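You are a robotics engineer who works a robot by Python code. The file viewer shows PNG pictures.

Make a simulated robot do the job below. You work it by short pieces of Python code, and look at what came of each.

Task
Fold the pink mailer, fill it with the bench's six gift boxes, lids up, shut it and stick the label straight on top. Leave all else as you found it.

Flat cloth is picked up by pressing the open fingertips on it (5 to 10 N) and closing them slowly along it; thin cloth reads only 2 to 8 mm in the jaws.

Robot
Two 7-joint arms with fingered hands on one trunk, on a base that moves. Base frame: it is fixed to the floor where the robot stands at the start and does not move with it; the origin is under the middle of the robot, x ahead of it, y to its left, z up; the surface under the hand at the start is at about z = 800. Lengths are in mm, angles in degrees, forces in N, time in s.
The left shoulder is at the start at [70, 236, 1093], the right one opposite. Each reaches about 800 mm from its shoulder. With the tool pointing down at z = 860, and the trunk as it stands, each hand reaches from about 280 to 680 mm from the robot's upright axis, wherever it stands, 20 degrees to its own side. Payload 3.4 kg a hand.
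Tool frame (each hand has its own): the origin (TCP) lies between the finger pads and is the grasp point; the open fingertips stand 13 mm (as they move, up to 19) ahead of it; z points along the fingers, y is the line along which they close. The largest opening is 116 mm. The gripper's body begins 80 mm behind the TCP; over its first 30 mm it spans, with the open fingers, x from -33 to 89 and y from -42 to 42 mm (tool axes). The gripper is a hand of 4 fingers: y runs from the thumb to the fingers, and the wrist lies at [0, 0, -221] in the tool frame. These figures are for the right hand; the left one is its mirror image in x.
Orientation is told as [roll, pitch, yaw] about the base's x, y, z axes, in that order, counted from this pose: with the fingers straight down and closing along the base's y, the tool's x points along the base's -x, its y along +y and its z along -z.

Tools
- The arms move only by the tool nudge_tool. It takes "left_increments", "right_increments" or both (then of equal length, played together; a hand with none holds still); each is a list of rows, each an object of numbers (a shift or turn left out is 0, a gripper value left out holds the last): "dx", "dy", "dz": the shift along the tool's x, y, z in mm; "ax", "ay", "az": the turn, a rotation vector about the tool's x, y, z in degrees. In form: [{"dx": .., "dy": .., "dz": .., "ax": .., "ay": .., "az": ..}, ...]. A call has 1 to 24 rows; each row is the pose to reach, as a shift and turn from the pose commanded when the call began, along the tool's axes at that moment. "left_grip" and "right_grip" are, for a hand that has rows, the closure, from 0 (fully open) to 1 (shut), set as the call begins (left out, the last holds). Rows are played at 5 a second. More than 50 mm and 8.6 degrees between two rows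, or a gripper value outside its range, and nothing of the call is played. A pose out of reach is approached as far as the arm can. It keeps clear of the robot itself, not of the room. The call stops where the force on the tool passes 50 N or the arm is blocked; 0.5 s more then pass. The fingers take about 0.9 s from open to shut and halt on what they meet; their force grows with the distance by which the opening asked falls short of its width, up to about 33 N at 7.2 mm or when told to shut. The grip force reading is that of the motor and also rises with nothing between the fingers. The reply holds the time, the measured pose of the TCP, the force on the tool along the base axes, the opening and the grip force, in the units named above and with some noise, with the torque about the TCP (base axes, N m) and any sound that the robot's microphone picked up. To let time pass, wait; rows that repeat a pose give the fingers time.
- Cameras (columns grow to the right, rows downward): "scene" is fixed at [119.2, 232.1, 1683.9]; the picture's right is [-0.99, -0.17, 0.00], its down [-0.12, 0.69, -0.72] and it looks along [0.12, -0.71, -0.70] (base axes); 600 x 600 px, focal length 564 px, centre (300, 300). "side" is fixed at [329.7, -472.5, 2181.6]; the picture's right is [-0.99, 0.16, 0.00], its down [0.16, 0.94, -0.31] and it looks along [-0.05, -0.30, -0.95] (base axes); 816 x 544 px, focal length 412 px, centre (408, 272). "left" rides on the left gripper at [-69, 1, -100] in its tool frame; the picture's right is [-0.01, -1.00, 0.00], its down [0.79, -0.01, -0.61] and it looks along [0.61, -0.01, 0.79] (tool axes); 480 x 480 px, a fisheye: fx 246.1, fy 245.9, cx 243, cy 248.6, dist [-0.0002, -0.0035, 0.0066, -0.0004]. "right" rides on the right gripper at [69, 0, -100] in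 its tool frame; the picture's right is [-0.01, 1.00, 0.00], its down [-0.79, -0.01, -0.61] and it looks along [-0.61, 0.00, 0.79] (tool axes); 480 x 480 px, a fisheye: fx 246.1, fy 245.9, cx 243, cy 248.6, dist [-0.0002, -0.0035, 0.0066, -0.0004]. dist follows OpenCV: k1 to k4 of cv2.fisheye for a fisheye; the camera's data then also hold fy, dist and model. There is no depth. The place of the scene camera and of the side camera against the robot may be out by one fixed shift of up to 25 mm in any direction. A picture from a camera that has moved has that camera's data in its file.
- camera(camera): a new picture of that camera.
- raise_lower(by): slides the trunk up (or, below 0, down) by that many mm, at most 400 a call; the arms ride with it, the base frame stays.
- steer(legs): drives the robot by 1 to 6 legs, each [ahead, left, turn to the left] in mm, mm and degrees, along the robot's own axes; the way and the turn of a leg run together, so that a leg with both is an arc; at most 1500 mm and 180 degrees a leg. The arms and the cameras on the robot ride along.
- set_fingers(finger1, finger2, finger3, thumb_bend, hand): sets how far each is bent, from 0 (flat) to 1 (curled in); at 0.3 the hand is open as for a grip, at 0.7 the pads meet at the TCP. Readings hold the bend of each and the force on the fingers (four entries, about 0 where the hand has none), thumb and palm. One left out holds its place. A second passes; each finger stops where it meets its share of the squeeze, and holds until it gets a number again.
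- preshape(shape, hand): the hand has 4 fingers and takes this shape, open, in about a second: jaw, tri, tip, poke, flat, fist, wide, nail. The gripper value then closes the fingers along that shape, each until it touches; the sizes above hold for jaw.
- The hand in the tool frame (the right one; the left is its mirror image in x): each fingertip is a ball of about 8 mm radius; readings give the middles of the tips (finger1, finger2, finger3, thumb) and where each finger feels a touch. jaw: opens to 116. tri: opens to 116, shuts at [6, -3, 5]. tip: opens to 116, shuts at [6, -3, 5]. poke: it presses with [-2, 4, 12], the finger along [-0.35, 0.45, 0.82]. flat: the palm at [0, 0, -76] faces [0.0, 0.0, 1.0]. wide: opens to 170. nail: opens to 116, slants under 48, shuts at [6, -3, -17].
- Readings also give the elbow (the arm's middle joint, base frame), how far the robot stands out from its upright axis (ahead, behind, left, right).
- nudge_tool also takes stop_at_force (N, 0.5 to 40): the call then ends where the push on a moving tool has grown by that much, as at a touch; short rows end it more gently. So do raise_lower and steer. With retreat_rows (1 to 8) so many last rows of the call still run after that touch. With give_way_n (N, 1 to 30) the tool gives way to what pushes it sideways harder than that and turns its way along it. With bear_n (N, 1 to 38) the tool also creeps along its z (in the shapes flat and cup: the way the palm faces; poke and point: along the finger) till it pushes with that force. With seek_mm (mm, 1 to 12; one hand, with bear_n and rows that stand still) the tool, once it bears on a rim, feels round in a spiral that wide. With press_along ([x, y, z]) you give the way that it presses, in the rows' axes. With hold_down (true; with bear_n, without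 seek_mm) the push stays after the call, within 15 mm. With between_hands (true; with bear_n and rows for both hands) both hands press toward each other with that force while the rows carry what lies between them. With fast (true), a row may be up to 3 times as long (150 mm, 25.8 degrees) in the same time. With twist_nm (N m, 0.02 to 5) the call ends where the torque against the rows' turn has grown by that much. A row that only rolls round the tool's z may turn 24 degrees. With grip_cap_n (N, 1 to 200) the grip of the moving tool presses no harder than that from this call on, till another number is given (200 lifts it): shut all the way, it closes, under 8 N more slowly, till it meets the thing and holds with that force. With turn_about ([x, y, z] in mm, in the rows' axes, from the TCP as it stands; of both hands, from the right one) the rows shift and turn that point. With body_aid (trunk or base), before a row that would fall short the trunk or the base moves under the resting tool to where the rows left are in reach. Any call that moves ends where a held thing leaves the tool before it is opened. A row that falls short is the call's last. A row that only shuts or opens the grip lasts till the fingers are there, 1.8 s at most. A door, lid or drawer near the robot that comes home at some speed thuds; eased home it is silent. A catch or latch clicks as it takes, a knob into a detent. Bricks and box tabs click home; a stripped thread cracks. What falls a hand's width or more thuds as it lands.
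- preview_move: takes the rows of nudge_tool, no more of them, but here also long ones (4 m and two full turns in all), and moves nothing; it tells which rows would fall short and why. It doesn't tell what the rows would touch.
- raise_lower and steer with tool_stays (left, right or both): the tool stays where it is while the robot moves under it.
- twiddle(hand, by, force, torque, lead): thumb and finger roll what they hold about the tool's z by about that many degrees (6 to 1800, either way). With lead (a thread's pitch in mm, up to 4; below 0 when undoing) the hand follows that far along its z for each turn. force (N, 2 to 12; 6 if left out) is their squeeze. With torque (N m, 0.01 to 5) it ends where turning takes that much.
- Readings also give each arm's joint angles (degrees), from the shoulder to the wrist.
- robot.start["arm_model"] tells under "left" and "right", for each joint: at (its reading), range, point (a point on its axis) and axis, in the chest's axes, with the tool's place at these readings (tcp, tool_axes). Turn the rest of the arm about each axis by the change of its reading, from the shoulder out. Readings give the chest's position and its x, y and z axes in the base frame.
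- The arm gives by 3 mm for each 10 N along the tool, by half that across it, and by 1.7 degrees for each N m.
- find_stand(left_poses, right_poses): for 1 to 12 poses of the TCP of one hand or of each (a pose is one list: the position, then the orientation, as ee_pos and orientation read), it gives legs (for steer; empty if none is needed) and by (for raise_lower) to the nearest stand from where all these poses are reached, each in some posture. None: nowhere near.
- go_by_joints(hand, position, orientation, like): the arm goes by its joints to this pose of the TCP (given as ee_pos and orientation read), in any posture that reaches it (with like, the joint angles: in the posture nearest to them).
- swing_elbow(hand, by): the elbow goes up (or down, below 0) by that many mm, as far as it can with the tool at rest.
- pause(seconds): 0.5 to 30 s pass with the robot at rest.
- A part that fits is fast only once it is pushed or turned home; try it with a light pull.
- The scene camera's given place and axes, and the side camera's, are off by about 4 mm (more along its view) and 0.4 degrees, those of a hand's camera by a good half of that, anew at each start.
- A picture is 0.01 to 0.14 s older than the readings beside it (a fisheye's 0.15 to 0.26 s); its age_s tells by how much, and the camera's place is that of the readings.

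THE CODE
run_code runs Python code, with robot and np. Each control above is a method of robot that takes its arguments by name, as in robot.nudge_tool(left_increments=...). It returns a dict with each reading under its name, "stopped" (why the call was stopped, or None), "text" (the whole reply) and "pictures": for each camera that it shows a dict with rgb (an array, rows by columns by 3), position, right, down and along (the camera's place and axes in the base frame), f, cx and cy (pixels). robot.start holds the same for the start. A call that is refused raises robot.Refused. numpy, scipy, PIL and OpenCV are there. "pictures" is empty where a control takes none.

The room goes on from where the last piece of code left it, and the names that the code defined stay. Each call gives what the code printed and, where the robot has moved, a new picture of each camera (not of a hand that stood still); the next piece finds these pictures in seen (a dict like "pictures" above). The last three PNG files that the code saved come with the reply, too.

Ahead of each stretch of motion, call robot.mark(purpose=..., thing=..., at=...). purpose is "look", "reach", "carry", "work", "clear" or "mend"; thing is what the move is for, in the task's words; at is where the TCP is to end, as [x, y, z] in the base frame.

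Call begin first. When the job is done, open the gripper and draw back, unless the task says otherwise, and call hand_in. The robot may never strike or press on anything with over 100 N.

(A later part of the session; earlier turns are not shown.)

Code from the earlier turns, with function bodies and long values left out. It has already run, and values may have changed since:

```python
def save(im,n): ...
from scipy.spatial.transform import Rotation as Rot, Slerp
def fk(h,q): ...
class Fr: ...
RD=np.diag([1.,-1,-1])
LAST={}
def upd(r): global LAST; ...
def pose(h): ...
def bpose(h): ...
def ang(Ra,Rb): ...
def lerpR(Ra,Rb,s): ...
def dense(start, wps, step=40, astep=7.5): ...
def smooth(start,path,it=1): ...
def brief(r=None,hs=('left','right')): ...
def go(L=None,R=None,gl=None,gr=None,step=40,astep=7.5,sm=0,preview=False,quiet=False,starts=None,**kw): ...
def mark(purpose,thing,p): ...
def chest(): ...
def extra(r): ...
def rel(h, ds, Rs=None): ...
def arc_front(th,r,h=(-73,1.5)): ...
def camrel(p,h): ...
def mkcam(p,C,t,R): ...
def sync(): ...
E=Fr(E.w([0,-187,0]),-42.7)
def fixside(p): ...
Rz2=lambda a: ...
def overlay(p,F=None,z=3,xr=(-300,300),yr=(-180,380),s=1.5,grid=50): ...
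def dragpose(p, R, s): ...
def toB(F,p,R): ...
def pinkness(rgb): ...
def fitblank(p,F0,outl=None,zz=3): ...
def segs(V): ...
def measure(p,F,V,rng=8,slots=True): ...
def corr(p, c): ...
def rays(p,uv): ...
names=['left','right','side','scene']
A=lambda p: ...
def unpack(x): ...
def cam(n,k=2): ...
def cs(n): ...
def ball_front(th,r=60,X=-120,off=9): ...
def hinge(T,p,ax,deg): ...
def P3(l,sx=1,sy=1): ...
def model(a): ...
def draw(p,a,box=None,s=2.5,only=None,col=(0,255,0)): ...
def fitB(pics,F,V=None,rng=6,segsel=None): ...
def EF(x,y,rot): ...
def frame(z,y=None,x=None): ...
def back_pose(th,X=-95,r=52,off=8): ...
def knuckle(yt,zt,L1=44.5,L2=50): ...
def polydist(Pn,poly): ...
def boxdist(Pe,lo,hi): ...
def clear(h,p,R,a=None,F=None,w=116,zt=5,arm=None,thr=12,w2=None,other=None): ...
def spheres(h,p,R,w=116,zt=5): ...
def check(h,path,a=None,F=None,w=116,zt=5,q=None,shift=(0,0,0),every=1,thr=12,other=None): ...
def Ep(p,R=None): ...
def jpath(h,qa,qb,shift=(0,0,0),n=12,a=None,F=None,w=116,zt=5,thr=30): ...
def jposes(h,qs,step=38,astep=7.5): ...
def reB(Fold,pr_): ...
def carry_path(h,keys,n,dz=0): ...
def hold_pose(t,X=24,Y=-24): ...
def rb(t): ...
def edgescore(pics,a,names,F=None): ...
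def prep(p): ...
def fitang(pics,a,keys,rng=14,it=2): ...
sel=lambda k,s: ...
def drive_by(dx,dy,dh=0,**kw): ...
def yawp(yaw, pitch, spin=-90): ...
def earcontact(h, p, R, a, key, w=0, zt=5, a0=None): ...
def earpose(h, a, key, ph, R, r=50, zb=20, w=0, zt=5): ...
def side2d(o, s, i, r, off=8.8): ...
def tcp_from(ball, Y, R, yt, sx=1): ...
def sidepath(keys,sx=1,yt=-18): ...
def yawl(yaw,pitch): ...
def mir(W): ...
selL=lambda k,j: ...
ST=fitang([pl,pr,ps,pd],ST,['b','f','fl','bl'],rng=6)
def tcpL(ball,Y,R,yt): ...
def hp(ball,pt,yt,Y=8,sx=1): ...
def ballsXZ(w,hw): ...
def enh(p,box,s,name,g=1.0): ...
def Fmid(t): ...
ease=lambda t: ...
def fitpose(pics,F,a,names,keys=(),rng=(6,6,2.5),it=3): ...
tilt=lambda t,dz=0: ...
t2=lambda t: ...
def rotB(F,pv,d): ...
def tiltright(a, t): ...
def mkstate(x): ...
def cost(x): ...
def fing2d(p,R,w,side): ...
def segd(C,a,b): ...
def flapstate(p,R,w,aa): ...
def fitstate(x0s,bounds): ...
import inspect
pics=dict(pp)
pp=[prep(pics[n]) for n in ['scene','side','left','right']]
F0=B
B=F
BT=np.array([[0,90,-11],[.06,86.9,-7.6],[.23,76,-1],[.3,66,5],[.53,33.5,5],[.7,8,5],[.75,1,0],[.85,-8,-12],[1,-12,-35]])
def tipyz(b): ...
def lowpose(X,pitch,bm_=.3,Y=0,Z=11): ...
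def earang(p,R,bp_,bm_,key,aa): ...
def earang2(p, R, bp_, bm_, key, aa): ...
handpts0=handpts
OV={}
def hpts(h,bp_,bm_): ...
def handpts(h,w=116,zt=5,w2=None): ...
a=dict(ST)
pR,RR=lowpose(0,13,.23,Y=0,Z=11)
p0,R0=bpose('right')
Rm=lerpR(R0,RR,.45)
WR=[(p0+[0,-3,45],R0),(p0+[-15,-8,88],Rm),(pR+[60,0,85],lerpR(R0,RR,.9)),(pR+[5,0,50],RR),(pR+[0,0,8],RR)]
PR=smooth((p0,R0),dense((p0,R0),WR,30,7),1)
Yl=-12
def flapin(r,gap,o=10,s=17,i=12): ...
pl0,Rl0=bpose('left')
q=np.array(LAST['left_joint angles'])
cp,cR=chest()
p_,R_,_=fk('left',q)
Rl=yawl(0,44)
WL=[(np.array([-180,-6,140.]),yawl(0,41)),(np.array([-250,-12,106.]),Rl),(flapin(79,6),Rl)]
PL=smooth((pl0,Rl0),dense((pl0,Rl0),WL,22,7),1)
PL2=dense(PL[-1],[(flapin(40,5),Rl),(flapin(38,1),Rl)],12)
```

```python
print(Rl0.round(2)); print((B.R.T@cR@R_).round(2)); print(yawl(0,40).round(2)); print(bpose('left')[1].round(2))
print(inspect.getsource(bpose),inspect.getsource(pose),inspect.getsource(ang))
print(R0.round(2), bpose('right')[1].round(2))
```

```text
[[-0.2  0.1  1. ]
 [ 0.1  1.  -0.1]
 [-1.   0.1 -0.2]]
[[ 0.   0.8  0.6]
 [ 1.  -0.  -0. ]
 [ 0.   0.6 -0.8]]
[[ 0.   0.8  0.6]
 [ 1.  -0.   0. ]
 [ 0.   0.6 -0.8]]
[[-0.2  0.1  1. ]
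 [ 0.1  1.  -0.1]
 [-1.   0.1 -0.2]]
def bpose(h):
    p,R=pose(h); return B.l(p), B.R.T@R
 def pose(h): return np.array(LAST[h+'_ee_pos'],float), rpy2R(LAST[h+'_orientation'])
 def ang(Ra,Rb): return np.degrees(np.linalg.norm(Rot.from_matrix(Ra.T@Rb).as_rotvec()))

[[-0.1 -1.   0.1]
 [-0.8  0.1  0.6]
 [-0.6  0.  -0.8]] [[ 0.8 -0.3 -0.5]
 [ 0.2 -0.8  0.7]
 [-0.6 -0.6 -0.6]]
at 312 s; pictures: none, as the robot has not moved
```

```python
import types
used={}
for n,f in list(globals().items()):
    if isinstance(f,types.FunctionType) and f.__globals__ is globals():
        def names(c):
            s=set(c.co_names)
            for k in c.co_consts:
                if isinstance(k,types.CodeType): s|=names(k)
            return s
        for g in names(f.__code__):
            if g in globals() and not callable(globals()[g]) and not isinstance(globals()[g],types.ModuleType): used.setdefault(g,[]).append(n)
print({k:v[:5] for k,v in used.items()})
print(RD)
```

```text
{'robot': ['avgcam', 'drive_to', 'go', 'mark', 'sync'], 'R0': ['rpy2R', 'R2rpy'], 'T': ['R2rpy', 'fk', 'ik', 'bpose', 'tips'], 'AM': ['fk', 'ik'], 'r_': ['ik', 'rows', 'clear', 'carry_path', 'earcontact'], 'x': ['ik', 'fitblank', 'fitB', 'fitstate'], 'RD': ['ori'], 'LAST': ['upd', 'drive_to', 'pose', 'tips', 'brief'], 'R': ['bortho', 'bpose', 'brief', 'iktrack', 'dragpose'], 'w': ['bortho', 'mark', 'iktrack', 'dragpose', 'toB'], 'B': ['bortho', 'bpose', 'tips', 'brief', 'mark'], 'OUT': ['overlay', 'fitblank'], 'Bn': ['dragpose'], 'o': ['dragpose', 'fitB', 'fitpose'], 'th': ['dragpose'], 'SEG': ['segs'], 'SL': ['segs'], 'Fs': ['unpack'], 'V0': ['unpack'], 'CAL': ['cam', 'cs'], 'LOG': ['cam'], 'seen': ['cs'], 'ZM': ['P3', 'model', 'back_pose'], 'E': ['fitB', 'EF', 'clear', 'check', 'Ep'], 'V1': ['fitB'], 'Rb':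 ['back_pose'], 'TA': ['back_pose'], 'OV': ['handpts'], 'OBS': ['clear'], 'NEAR': ['hold_pose'], 'FREE': ['edgescore', 'fitpose'], 'KIDS': ['fitang', 'fitpose'], 'ST': ['sidepath', 'mkstate'], 'o0': ['Fmid'], 'r0': ['Fmid'], 'pv': ['tilt'], 'pR': ['tilt', 't2'], 'RR': ['tilt', 't2'], 'pc': ['t2'], 'F0': ['mkstate'], 'ks': ['mkstate'], 'pp': ['cost'], 'BT': ['tipyz'], 'Rl': ['flapin'], 'Yl': ['flapin']}
[[ 1.  0.  0.]
 [ 0. -1.  0.]
 [ 0.  0. -1.]]
at 312 s; pictures: none, as the robot has not moved
```

```python
R0=np.diag([-1.,1,-1])
def rpy2R(o): return Rot.from_euler('xyz',o,degrees=True).as_matrix()@np.diag([-1.,1,-1])
sL=bpose('left'); sR=bpose('right'); print(ang(sL[1],yawl(0,40)),sR[1].round(2))
PL=smooth(sL,dense(sL,WL,22,7),1)
PL2=dense(PL[-1],[(flapin(40,5),Rl),(flapin(38,1),Rl)],12)
qL=check('left',PL+PL2,a,w=20,thr=12,every=3); print(len(PL))
pR,RR=lowpose(0,13,.23,Y=0,Z=11)
WR=[(sR[0]+[0,-3,50],sR[1]),(sR[0]+[-15,-8,92],lerpR(sR[1],RR,.45)),(pR+[60,0,88],lerpR(sR[1],RR,.9)),(pR+[0,0,50],RR)]
PR=smooth(sR,dense(sR,WR,30,7),1); print(len(PR))
qR=check('right',PR,a,thr=12,every=3)
```

```text
0.5517862530550341 [[-0.1 -1.   0.1]
 [-0.8  0.1  0.6]
 [-0.6  0.  -0.8]]
0 [-110.   -1.  145.] [76, 41, -68, 94, -74, 73, 138]  {}
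3 [-162.   -5.  141.] [73, 49, -66, 96, -70, 75, 132]  {}
6 [-215.   -9.  123.] [69, 57, -64, 96, -66, 75, 123]  {}
9 [-250.  -12.   89.] [64, 61, -64, 94, -63, 73, 114]  {'tip-il': 12}
10 [-250.  -12.   71.] [62, 61, -64, 93, -63, 72, 112]  {'tip-il': 9}
11 [-243.  -12.   65.] [62, 60, -65, 93, -64, 71, 113]  {'tip-il': 5}
12 [-235.  -12.   59.] [61, 59, -65, 93, -65, 70, 113]  {'fing-il': 10, 'tip-il': 6}
13 [-227.  -12.   54.] [61, 58, -66, 94, -66, 68, 114]  {'fing-il': 10, 'tip-il': 12}
15 [-215.  -12.   49.] [61, 57, -66, 94, -67, 67, 115]  {'fing-il': 10}
11
13
0 [123.  12.  44.] [82, 54, -96, 124, 41, -77, -3]  {}
3 [113.   7.  97.] [88, 55, -88, 119, 65, -79, -17]  {}
6 [ 59.   3. 113.] [90, 44, -84, 107, 82, -83, -23]  {}
9 [-13.   0. 112.] [89, 30, -82, 93, 91, -85, -26]  {}
12 [-74.   0.  77.] [85, 19, -84, 82, 91, -82, -27]  {}
at 312 s; pictures: none, as the robot has not moved
```

```python
mark('clear','pink mailer',sR[0]+[0,-3,50])
r=upd(robot.set_fingers(finger1=.05,finger2=.05,finger3=.23,thumb_bend=.23,hand='right')); extra(r); print(LAST['right_bend'])
if LAST['right_bend'][2]<.45 and LAST['right_bend'][1]<.45:
    mark('reach','pink mailer',PR[-1][0])
    r=go(L=PL,R=PR,gl=1-20/116,step=45,astep=8,starts={'left':sL,'right':sR})
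    print(LAST['right_bend'],LAST['right_fingertips'])
```

```text
>> right_touch: [-, -, -, [23.5, -70.9, 7.6]]
[0.05, 0.28, 0.42, 0.31]
left p [-248.8  -12.2   69.6] z [0.7, 0.0, -0.72] x [-0.01, 1.0, -0.0] F [ 0.6 -0.3 -0.2] w 18.6 gf 0.1 ff [0.1, 0.0, 0.1, 0.0, 0.0, 0.0] q [61, 61, -64, 94, -63, 71, 112]
right p [-73.1   1.8  68.7] z [-0.21, 0.04, -0.98] x [-0.01, -1.0, -0.03] F [0.  0.4 1. ] w 143.6 gf 0.0 ff [0.0, 0.0, 0.0, 0.1, 0.0, 0.0] q [84, 19, -84, 85, 88, -81, -24]
[0.05, 0.06, 0.23, 0.31] [[19.8, 87.8, -8.0], [-19.6, 88.0, -8.0], [-19.0, -71.8, 2.5], [19.2, -71.3, 2.3]]
at 317 s; pictures: scene, right, left, side
```

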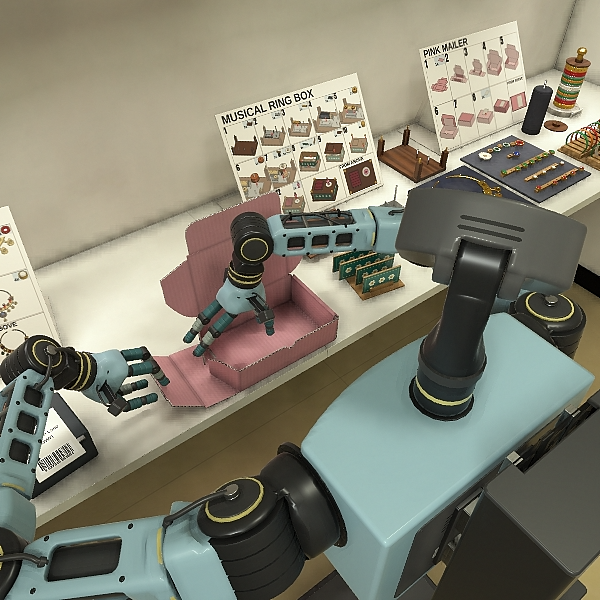

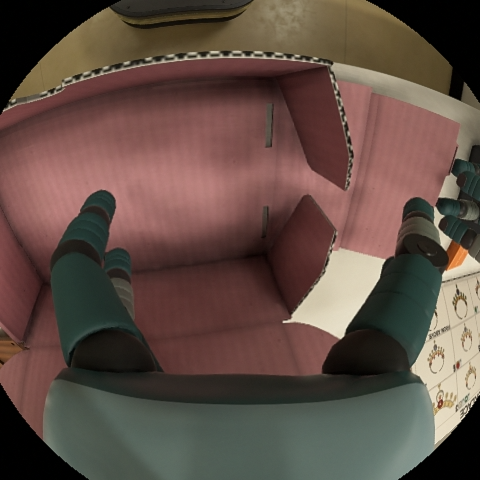

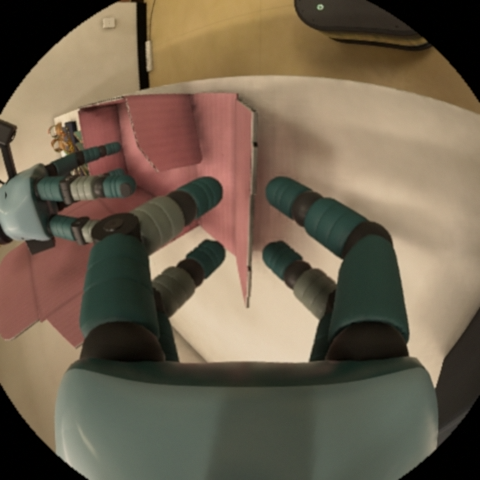

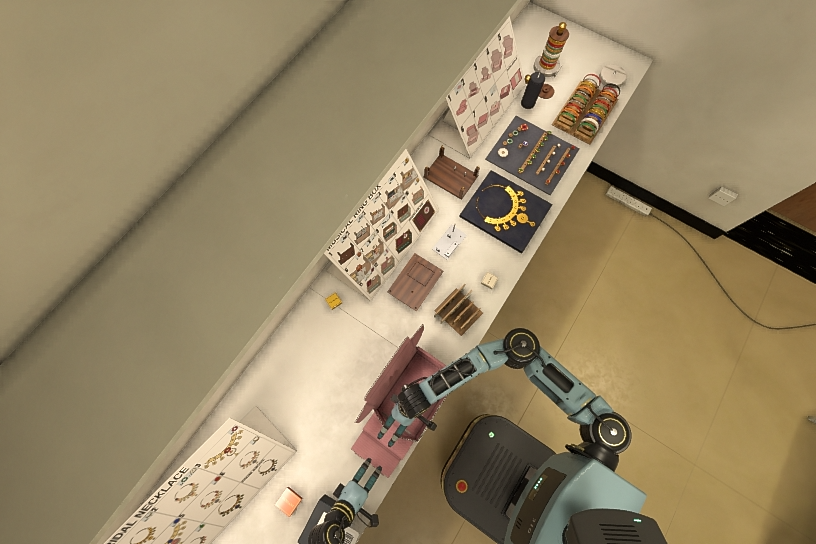

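```python
def refit(x0,names=('scene','side','left','right'),b=None,use=None):
    global pp,F0,B,a,pics
    pics={n:cam(n) for n in names}; pp=[prep(p) for p in pics.values()]; F0=B
    bb=b or [(-8,8),(-8,8),(-4,4),(0,3),(78,92),(78,92),(0,100),(0,137),(0,137),(50,120),(50,120)]
    bb=[(max(lo,min(x[i] for x in x0)-14),min(hi,max(x[i] for x in x0)+14)) for i,(lo,hi) in enumerate(bb)]
    F,a=fitstate(x0,bb); B=F; print('E',E.l(F.o).round(1),round(F.head-E.head,1))
refit([[0,0,0,0,85,85,10,17,12,70,70]])
save(draw(pics['right'],a,(0,0,480,380),2),'r.png')
```

```text
-1021 [ 0.1  0.5  0.2  0.2 85.7 84.9  8.5 17.9 12.4 65.5 71.8]
E [44.9 83.2  0. ] -1.3
at 317 s; pictures: r.png
```

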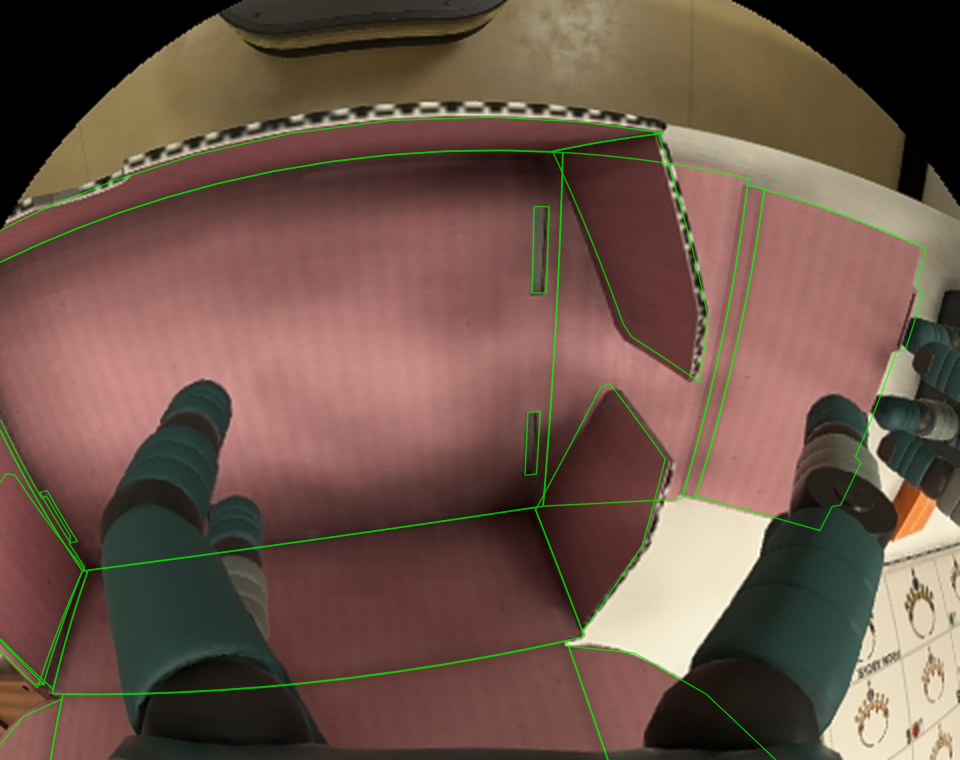

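```python
BT[2]=[.23,71.5,2.4]; BT[1]=[.05,88,-8]
pR,RR=lowpose(-7,14,.23,Y=0,Z=11)
print(pR,[earang(pR,RR,b_,.23,k,a) for k in('fl','bl') for b_ in(.05,.38)])
mark('reach','pink mailer',pR)
r=go(L=[(flapin(40,5,8.5,18,12.4),Rl,12),(flapin(38,2,8.5,18,12.4),Rl)],R=[(pR+[0,0,6],RR,14),(pR+[0,0,-3],RR,4)])
if not r.get('stopped') and 3<LAST['right_force'][2]<25:
    mark('work','pink mailer',pR)
    r=upd(robot.set_fingers(finger1=.38,finger2=.38,hand='right')); extra(r); brief(r,['right']); print(LAST['right_bend'],LAST['right_fingertips'])
```

```text
[-75.8   0.   30.6] [(np.float64(58.0), np.str_('fingP')), (np.float64(86.0), np.str_('fingP')), (np.float64(59.0), np.str_('fingP')), (np.float64(87.0), np.str_('fingP'))]
  >> right_touch: [-, -, [-18.4, -74.3, 8.0], [17.8, -71.9, 8.8]]
left p [-218.1  -11.1   47.1] z [0.7, -0.01, -0.72] x [0.01, 1.0, -0.01] F [0.9 0.4 0.2] w 18.6 gf 0.0 ff [0.0, 0.1, 0.0, 0.0, 0.0, 0.0] q [60, 58, -66, 94, -66, 67, 114]
right p [-76.7   0.4  28.4] z [-0.24, -0.0, -0.97] x [0.0, -1.0, 0.0] F [-0.8  1.2  1.5] w 143.2 gf 0.9 ff [0.0, 0.1, 1.1, 0.0, 0.9, 0.0] q [82, 19, -88, 82, 88, -76, -27]
at 319 s; pictures: scene, right, left, side
```

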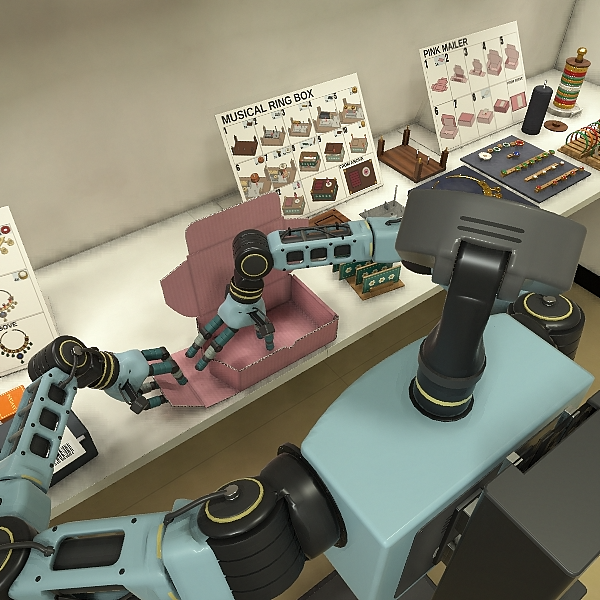

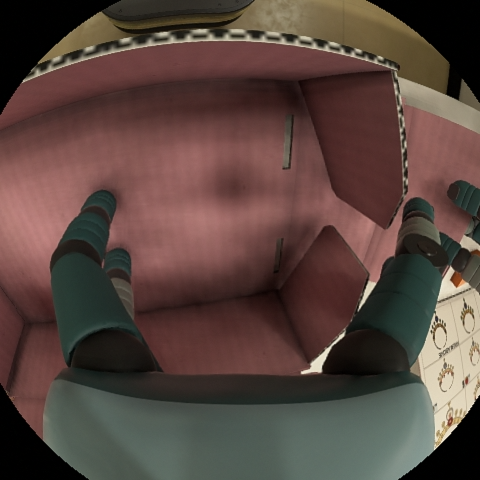

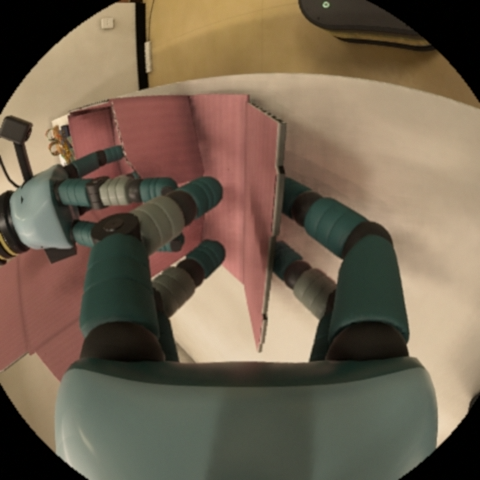

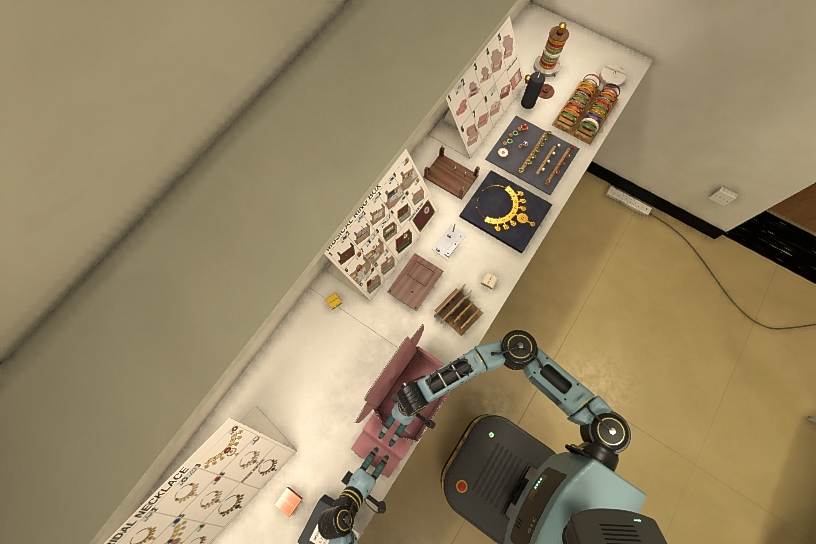

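```python
cR_=(pR+[0,0,-3],RR)
mark('work','pink mailer',pR+[0,0,-7])
r=go(R=[(pR+[0,0,-7.5],RR)],starts={'right':cR_}); cR_=(pR+[0,0,-7.5],RR)
if not r.get('stopped') and 5<LAST['right_force'][2]<25:
    r=upd(robot.set_fingers(finger1=.38,finger2=.38,hand='right')); extra(r); brief(r,['right']); print(LAST['right_bend'],LAST['right_fingertips'])
```

```text
>> right_touch: [-, -, [-18.6, -75.6, 7.3], [20.2, -77.4, 7.7]]
right p [-76.8  -1.5  27.1] z [-0.23, -0.0, -0.97] x [0.0, -1.0, 0.0] F [-1.6  1.2 11.3] w 143.2 gf 4.8 ff [0.0, 0.1, 3.5, 0.0, 6.6, 0.1] q [82, 18, -88, 82, 88, -77, -28]
  >> right_touch: [[19.1, 46.6, -24.4], [-18.9, 47.0, -23.2], [-19.5, -77.2, 7.2], [18.1, -72.1, 8.4]]
right p [-76.5  -1.6  27.2] z [-0.23, -0.0, -0.97] x [0.0, -1.0, 0.0] F [-0.5  1.8 10.8] w 117.1 gf 5.5 ff [0.4, 0.3, 8.5, 0.0, 1.2, 0.1] q [82, 18, -88, 82, 88, -77, -27]
[0.33, 0.34, 0.23, 0.31] [[19.3, 61.5, 6.2], [-18.9, 60.0, 5.8], [-19.1, -71.0, 2.5], [18.5, -70.6, 1.7]]
at 322 s; pictures: scene, right, side
```

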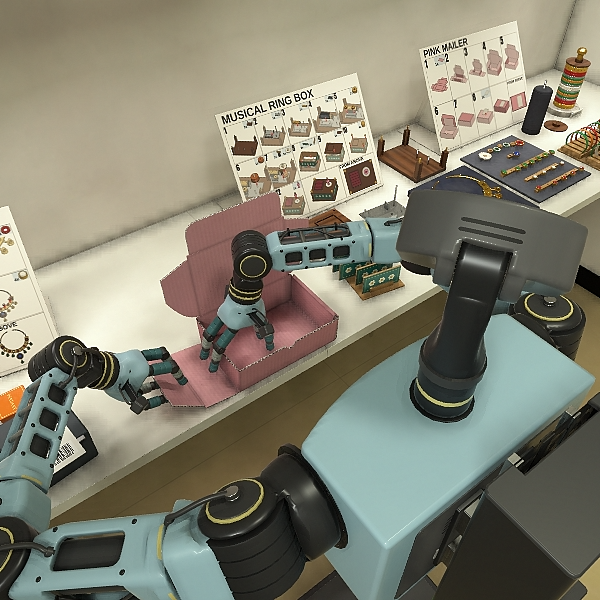

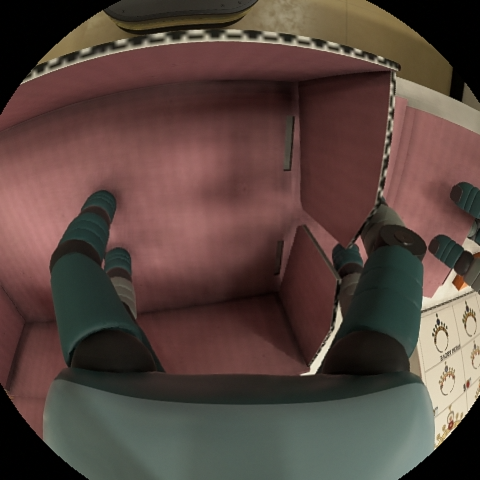

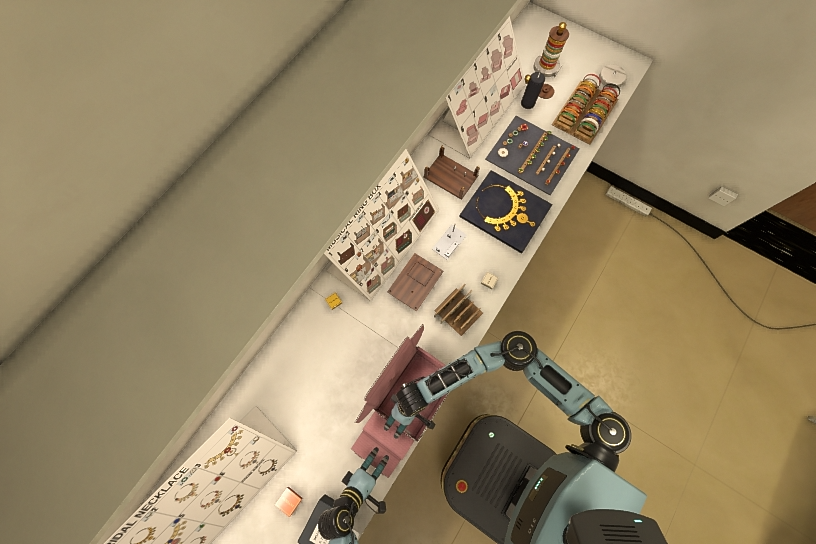

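```python
ST.update(fl=86,bl=86,f=85.7,b=85); OV['right']=(.38,.23)
keys=[(12,22,16,-12,44,38),(20,26,20,-12,44,40),(30,27,21,-12,43,43),(40,26,21,-12,42,46),(50,25,20,-12,42,48)]
P,A=sidepath(keys,-1)
oth=spheres('right',*bpose('right'))
check('left',P,None,w=20,thr=25,other=oth)
mark('work','pink mailer',P[-1][0])
r=go(L=P,step=14); brief(None,['right'])
refit([[0,0,0,0,85,85,50,25,20,87,87],[0,0,0,0,85,85,38,35,30,87,87]])
save(draw(pics['scene'],a,(100,180,360,440),3.6),'s.png')
```

```text
0 [-210.  -12.   60.] [62, 57, -66, 95, -67, 67, 117]  {}
1 [-200.  -12.   79.] [64, 56, -66, 97, -67, 68, 120]  {}
2 [-187.  -12.   98.] [67, 55, -66, 98, -68, 70, 125]  {}
3 [-172.  -12.  113.] [69, 52, -66, 98, -70, 71, 129]  {}
4 [-156.  -12.  125.] [71, 50, -67, 99, -70, 71, 132]  {}
  >> left_touch: [-, -, -, [-18.6, -14.2, 9.9]]
  >> right_touch: [[19.1, 44.7, -26.3], -, [-18.0, -77.0, 7.9], [19.4, -73.0, 7.7]]
left p [-156.   -12.7  124.5] z [0.67, 0.0, -0.75] x [-0.0, 1.0, 0.0] F [-1.8 -0.2 -0.1] w 19.8 gf 0.0 ff [0.1, 0.1, 0.3, 0.0, 0.9, 0.0] q [71, 51, -66, 99, -71, 71, 132]
right p [-76.4  -1.6  27.2] z [-0.22, 0.0, -0.97] x [0.0, -1.0, -0.0] F [-1.8  0.7 10.4] w 111.0 gf 5.0 ff [0.3, 0.2, 8.2, 0.1, 1.4, 0.1] q [82, 18, -88, 82, 88, -76, -27]
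-793 [ 0.3  0.4  0.   0.1 85.3 85.1 48.  22.7 22.6 89.  89.7]
-813 [ 0.6  0.2  0.   0.3 85.6 85.  38.6 34.4 29.1 88.8 89.6]
E [45.5 83.3  0. ] -1.3
at 326 s; pictures: scene, left, side, s.png
```

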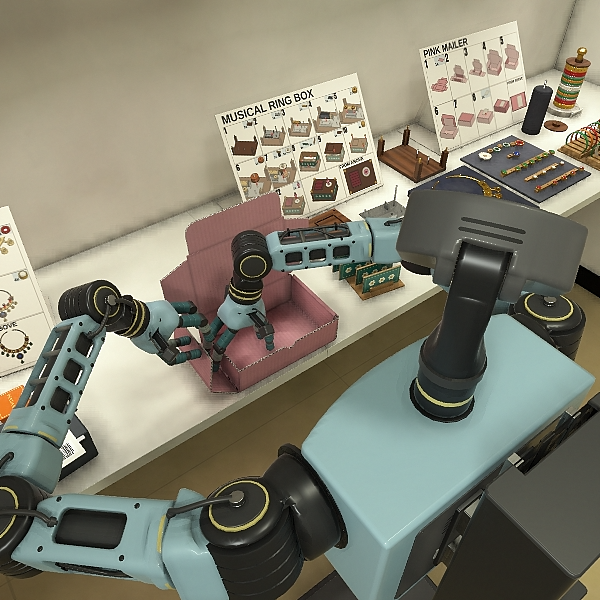

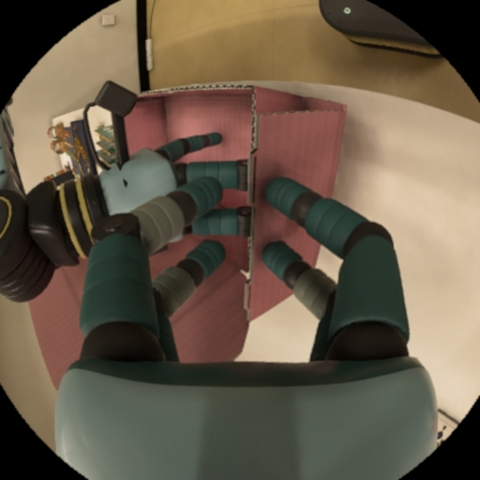

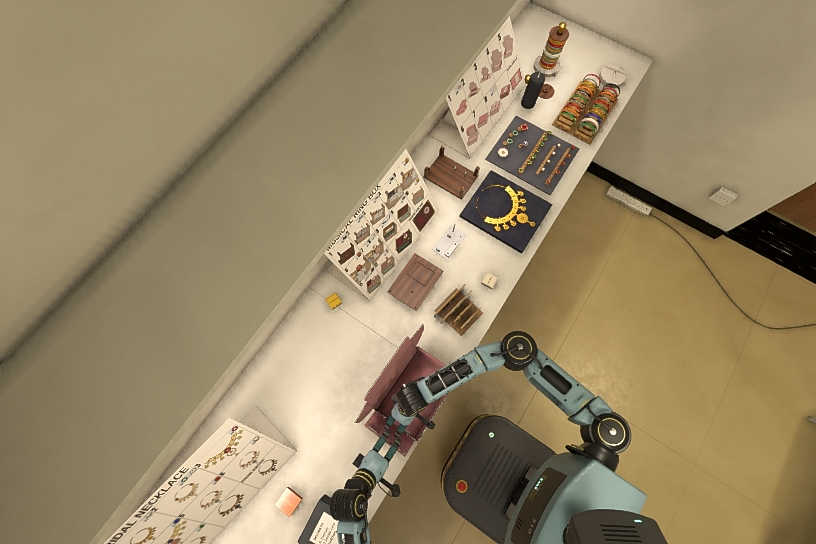

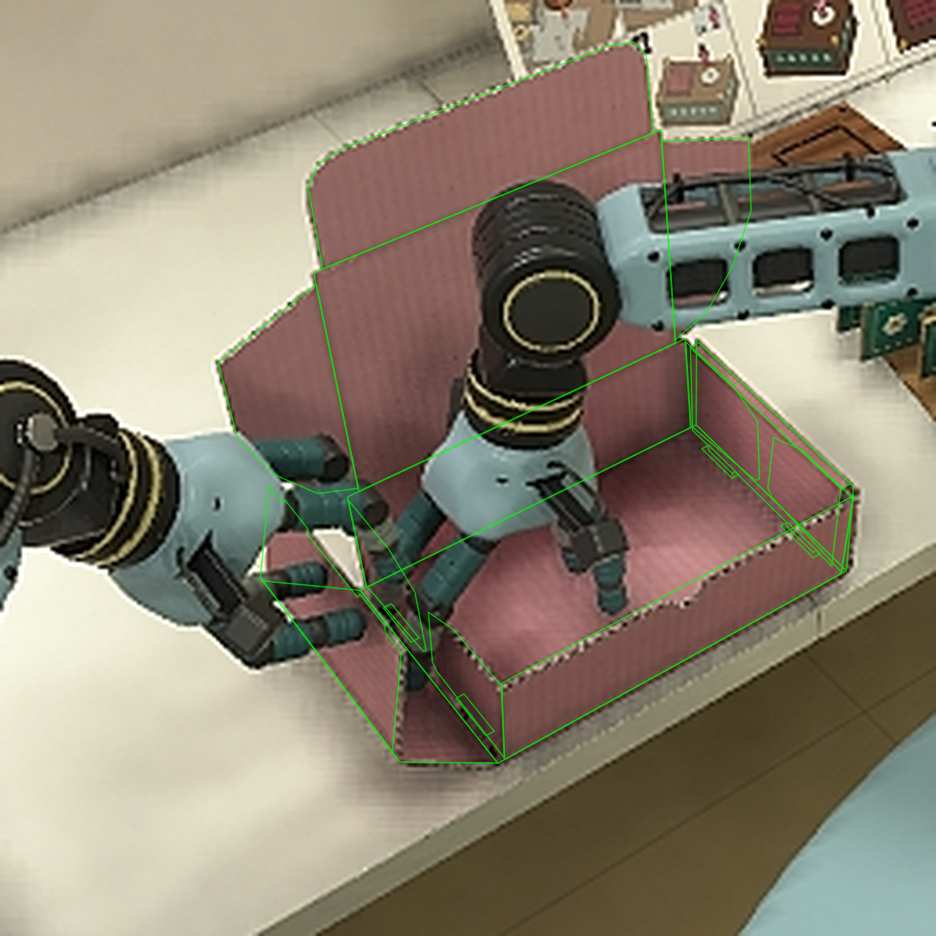

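```python
def rollR(pt,dz=-7.5):
    p,R=lowpose(-7+8*np.radians(pt-14),pt,.23,Y=0,Z=11); return (p+[0,0,dz],R)
print(ballsXZ if False else '', side2d(38.6,34.4,29.1,57), (bpose('left')[0]+bpose('left')[1]@[0,-18,5]).round(1))
PRr=[rollR(pt) for pt in (19,24,29,34,38,40)]
keys=[(40,34,29,-12,42,56),(42,34,29,-12,42,55.5),(44,34,29,-12,42,55),(46,34,29,-12,42,54.5),(48,34,29,-12,42,54),(50,34,29,-12,42,53.5)]
P,A=sidepath(keys,-1)
for (pl,Rl_),(pr,Rr_),aa in zip(P,PRr,A):
    print(pl.round(),clear('right',pr+[0,0,7.5],Rr_,dict(aa,fl=85,bl=85),thr=14,other=spheres('left',pl,Rl_,20)))
q=check('right',PRr,None,thr=-5,every=5)
```

```text
[168.1 108.7] [-166.7  -12.8  108.8]
[-156.  -12.  125.] {'tipM-bench': 2, 'fingM-bench': 6, 'tipM-base': 0, 'fingM-base': 5, 'fingP-fl': -4, 'tipP-fl': 1, 'fingP-bl': -4, 'tipP-bl': 1}
[-153.  -12.  126.] {'tipM-bench': 2, 'fingM-bench': 6, 'tipM-base': 0, 'fingM-base': 5, 'fingP-fl': -5, 'tipP-fl': -4, 'fingP-bl': -5, 'tipP-bl': -4}
[-149.  -12.  127.] {'tipM-bench': 2, 'fingM-bench': 6, 'tipM-base': 0, 'fingM-base': 5, 'fingP-fl': 2, 'tipP-fl': -2, 'fingP-bl': 2, 'tipP-bl': -2}
[-145.  -12.  128.] {'tipM-bench': 2, 'fingM-bench': 6, 'tipM-base': 0, 'fingM-base': 4, 'fingP-fl': 13, 'tipP-fl': 8, 'fingP-bl': 12, 'tipP-bl': 8}
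[-142.  -12.  129.] {'tipM-bench': 2, 'fingM-bench': 6, 'tipM-base': 0, 'fingM-base': 4}
[-138.  -12.  130.] {'tipM-bench': 2, 'fingM-bench': 6, 'tipM-base': 0, 'fingM-base': 4}
0 [-73.   0.  29.] [79, 23, -86, 84, 90, -72, -30]  {'tipM-bench': -6}
1 [-70.   0.  35.] [78, 27, -84, 87, 92, -69, -33]  {'tipM-bench': -6}
2 [-66.   0.  40.] [75, 30, -81, 89, 94, -66, -35]  {'tipM-bench': -6}
3 [-62.   0.  45.] [73, 33, -79, 90, 97, -64, -39]  {'tipM-bench': -6}
4 [-59.   0.  49.] [71, 35, -77, 91, 99, -61, -42]  {'tipM-bench': -6}
5 [-57.   0.  51.] [70, 37, -76, 91, 100, -60, -44]  {'tipM-bench': -6}
at 326 s; pictures: none, as the robot has not moved
```

```python
mark('work','pink mailer',P[-1][0])
r=go(L=P,R=PRr,starts={'right':cR_}); cR_=PRr[-1]
refit([[0,0,0,0,85,85,50,34,29,82,82],[0,0,0,0,85,85,43,40,35,80,80]])
save(draw(pics['scene'],a,(100,180,360,440),3.6),'s.png')
```

```text
>> left_touch: [-, -, -, [-20.6, -16.7, 12.8]]
  >> right_touch: [-, -, [-15.7, -79.2, 7.3], -]
  >> stopped in row 6 (right hand): the held thing left the tool; the commanded pose is now the measured one
STOPPED: stopped in row 6 (right hand): the held thing left the tool; the commanded pose is now the measured one
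left p [-140.4  -11.6  129.3] z [0.67, 0.0, -0.75] x [-0.0, 1.0, -0.0] F [-0.2 -0.1  0.1] w 20.4 gf 0.0 ff [0.0, 0.1, 0.1, 0.0, 0.9, 0.1] q [72, 48, -67, 99, -72, 70, 135]
right p [-56.3  -0.7  55.7] z [-0.6, 0.01, -0.8] x [-0.01, -1.0, -0.01] F [ 0.7 -1.   3.3] w 105.4 gf 0.9 ff [0.0, 0.1, 2.3, 0.0, 0.0, 0.0] q [72, 36, -77, 93, 97, -63, -39]
-874 [ 0.7  1.5  0.   0.1 85.3 85.  47.7 32.8 29.  82.7 83.9]
-884 [ 1.   1.3  0.   0.  85.5 85.  46.3 33.7 31.9 82.2 83.6]
E [46.6 84.6  0. ] -1.2
at 328 s; pictures: scene, right, left, side, s.png
```

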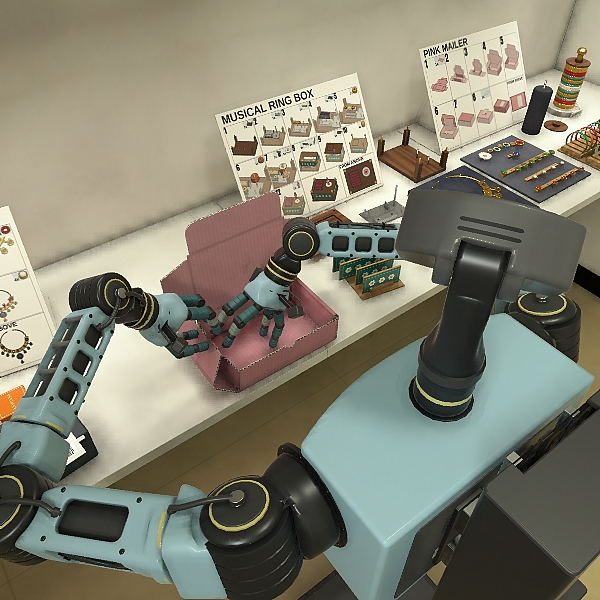

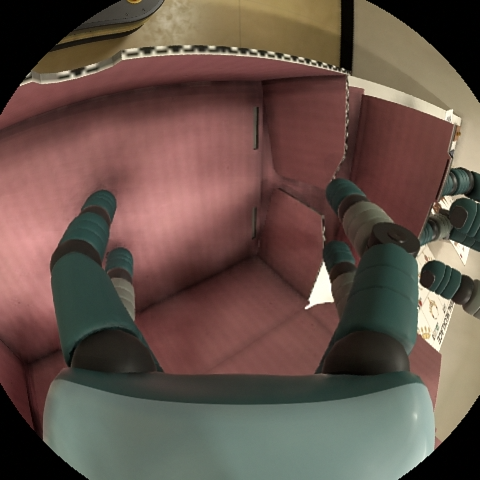

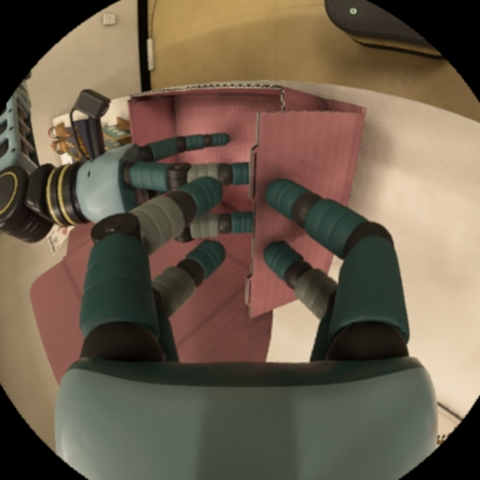

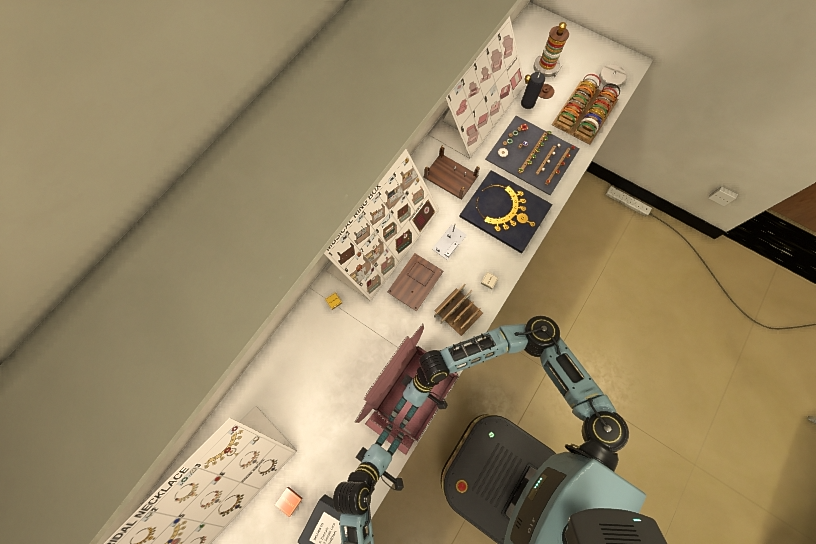

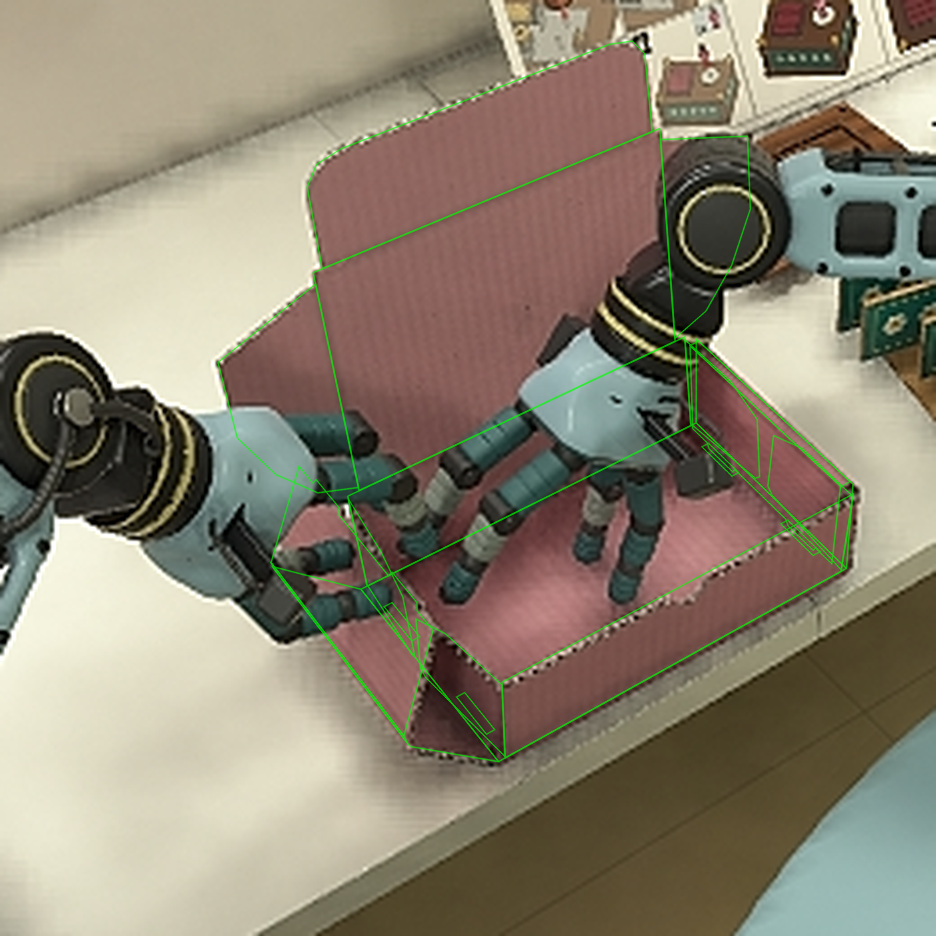

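```python
ST.update(fl=84,bl=84)
sR=bpose('right'); bR=sR[0]+sR[1]@[0,-71,2.4]; print(bR, np.degrees(np.arcsin(-sR[1][0,2])))
def rollR(pt,dz=-6.0):
    p,R=lowpose(bR[0]+8*np.radians(pt-37),pt,.23,Y=bR[1],Z=bR[2]); return (p+[0,0,dz],R)
Yl=-13
keys=[(54,34,31,Yl,41,55),(64,34,31,Yl,38,53),(74,34,31,Yl,35,51),(84,34,31,Yl,31,49),(92,35,32,Yl,27,48),(92,42,37,Yl,23,47),(92,48,42,Yl,20,46)]
P,A=sidepath(keys,-1)
P2=[hp((76,83),10,-18,Yl,-1),hp((88,82.5),2,-18,Yl,-1),hp((60,78),-7,18,Yl,-1),hp((67,72),-15,18,Yl,-1)]
P3_=[hp((64,62),-8,34,Yl,-1),hp((58,46),4,34,Yl,-1)]
OV['right']=(.8,.23)
for pt in (52,58,64):
    pr=rollR(pt,0); oth=spheres('right',*pr); print(pt,pr[0].round(),clear('right',*pr,dict(ST,ol=92,sl=48,il=42),thr=15))
    print([clear('left',p,R,None,w=w_,thr=25,other=oth) for (p,R),w_ in zip(P[4:]+P2+P3_,[20]*7+[52]*2)])
q=check('left',P+P2+P3_,dict(ST,ol=92,sl=90,il=90),w=20,thr=12,every=3)
q=check('right',[rollR(pt) for pt in (45,52,58,64)],None,thr=-8,every=1)
```

```text
[-1.9 -2.1 11.2] 36.79467640719201
52 [-42.  -2.  69.] {'tipM-bench': 2, 'fingM-bench': 5, 'tipM-base': 0, 'fingM-base': 4, 'fingP-il': -1, 'tipP-il': -1}
[{'knuck-other': 18, 'fing-other': -6, 'tip-other': -8}, {'knuck-other': 4, 'fing-other': -8, 'tip-other': -6}, {'knuck-other': -7, 'fing-other': -10, 'tip-other': -4}, {'knuck-other': -9, 'fing-other': -10, 'tip-other': -5}, {'knuck-other': -11, 'fing-other': -9, 'tip-other': 3}, {'knuck-other': -9, 'fing-other': -9, 'body-other': 22, 'tip-other': 11}, {'knuck-other': -10, 'fing-other': -8, 'body-other': 11, 'tip-other': 18}, {'knuck-other': -9, 'fing-other': -5, 'body-other': 20, 'tip-other': 16}, {'knuck-other': -7, 'fing-other': -3, 'body-other': 17, 'tip-other': 19}]
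58 [-35.  -2.  73.] {'tipM-bench': 2, 'fingM-bench': 5, 'tipM-base': 0, 'fingM-base': 4, 'fingP-il': 6, 'tipP-il': 4}
[{'knuck-other': 23, 'fing-other': -3, 'tip-other': -2}, {'knuck-other': 9, 'fing-other': -7, 'tip-other': -5}, {'knuck-other': -2, 'fing-other': -9, 'tip-other': -6}, {'knuck-other': -7, 'fing-other': -10, 'tip-other': 1}, {'knuck-other': -10, 'fing-other': -6, 'tip-other': 11}, {'knuck-other': -9, 'fing-other': -4, 'tip-other': 18}, {'knuck-other': -9, 'fing-other': -1, 'body-other': 16, 'tip-other': 25}, {'knuck-other': -3, 'fing-other': 3, 'body-other': 24, 'tip-other': 23}, {'knuck-other': -1, 'fing-other': 4}]
64 [-27.  -2.  77.] {'tipM-bench': 2, 'fingM-bench': 5, 'tipM-base': 0, 'fingM-base': 3, 'fingP-il': 14, 'tipP-il': 12}
[{'fing-other': 7, 'tip-other': 8}, {'knuck-other': 12, 'fing-other': 0, 'tip-other': 2}, {'knuck-other': 0, 'fing-other': -5, 'tip-other': -1}, {'knuck-other': -3, 'fing-other': -2, 'tip-other': 8}, {'knuck-other': -2, 'fing-other': 3, 'tip-other': 18}, {'knuck-other': -2, 'fing-other': 5}, {'knuck-other': -1, 'fing-other': 7, 'body-other': 19}, {'knuck-other': 6, 'fing-other': 11}, {'knuck-other': 7, 'fing-other': 11}]
0 [-127.  -13.  132.] [73, 46, -67, 99, -73, 71, 137]  {}
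3 [-70. -13. 122.] [80, 32, -74, 94, -82, 74, 149]  {}
6 [-47. -13.  93.] [83, 23, -80, 88, -88, 79, 154]  {}
9 [-77. -13.  85.] [92, 9, -90, 77, -91, 97, 157]  {'tip-sl': 8, 'tip-il': 8}
10 [-83. -13.  81.] [93, 4, -93, 72, -93, 102, 157]  {'tip-fl': 11, 'tip-ol': 7, 'tip-sl': 3, 'tip-il': 3}
11 [-97. -13.  72.] [91, 12, -91, 80, -92, 97, 157]  {'fing-fl': 4, 'tip-fl': -7, 'tip-bl': 3, 'fing-ol': 3, 'tip-ol': -7, 'fing-sl': 3, 'tip-sl': -6, 'fing-il': 7, 'tip-il': 0}
12 [-92. -13.  49.] [85, 20, -88, 86, -93, 86, 155]  {'fing-fl': -9, 'tip-fl': -2, 'fing-bl': -7, 'tip-bl': 1, 'fing-ol': -6, 'tip-ol': -4, 'fing-sl': 3, 'fing-il': 7}
0 [-50.  -2.  58.] [66, 40, -72, 93, 104, -59, -48]  {}
1 [-42.  -2.  63.] [61, 42, -68, 93, 110, -57, -55]  {}
2 [-35.  -2.  67.] [57, 44, -65, 92, 116, -56, -62]  {}
3 [-27.  -2.  71.] [52, 45, -61, 91, 122, -55, -69]  {}
at 328 s; pictures: none, as the robot has not moved
```

```python
keys=[(52,34,31,Yl,41,55),(59,34,31,Yl,39,54),(66,34,31,Yl,37,53),(73,34,31,Yl,35,51.5),(80,34,31,Yl,33,50),(85,34,31,Yl,31,49)]
P,A=sidepath(keys,-1)
PRr=[rollR(pt) for pt in (39,43,47,51,55,58)]
for (pl,Rl_),(pr,Rr_),aa in zip(P,PRr,A):
    print(pl.round(),clear('right',pr+[0,0,6],Rr_,dict(aa,fl=85,bl=85),thr=20,other=spheres('left',pl,Rl_,20)))
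mark('work','pink mailer',PRr[0][0])
r=upd(robot.set_fingers(finger1=.8,finger2=.8,hand='right')); extra(r); brief(r); print(LAST['right_bend'],LAST['right_fingertips'])
```

```text
[-131.  -13.  131.] {'tipM-bench': 2, 'fingM-bench': 6, 'tipM-base': 0, 'fingM-base': 5}
[-117.  -13.  132.] {'tipM-bench': 2, 'fingM-bench': 6, 'tipM-base': 0, 'fingM-base': 4}
[-103.  -13.  132.] {'tipM-bench': 2, 'fingM-bench': 6, 'tipM-base': 0, 'fingM-base': 4}
[-90. -13. 129.] {'tipM-bench': 2, 'fingM-bench': 6, 'tipM-base': 0, 'fingM-base': 4}
[-77. -13. 125.] {'tipM-bench': 2, 'fingM-bench': 5, 'tipM-base': 0, 'fingM-base': 4, 'knuckP-other': 13, 'fingP-other': 16}
[-68. -13. 122.] {'tipM-bench': 2, 'fingM-bench': 5, 'tipM-base': 0, 'fingM-base': 4, 'knuckP-other': 10, 'fingP-other': 11}
  >> left_touch: [-, -, -, [-16.3, -17.9, 14.6]]
  >> right_touch: [-, -, [-14.9, -80.4, 6.3], -]
left p [-139.3  -12.   130. ] z [0.67, 0.0, -0.75] x [-0.0, 1.0, 0.0] F [-0.5  0.2  1.6] w 18.5 gf 0.1 ff [0.0, 0.0, 0.0, 0.0, 1.3, 0.0] q [72, 48, -67, 99, -72, 70, 135]
right p [-56.8  -2.4  56.7] z [-0.61, 0.01, -0.79] x [-0.0, -1.0, -0.01] F [0.2 0.1 2.1] w 55.5 gf 0.5 ff [0.1, 0.1, 2.3, 0.1, 0.1, 0.1] q [71, 36, -76, 93, 97, -62, -40]
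[0.75, 0.73, 0.24, 0.31] [[19.2, -0.2, -0.6], [-19.1, 2.8, 1.5], [-19.0, -71.6, 1.7], [18.5, -70.6, 1.7]]
at 329 s; pictures: scene, right, side
```

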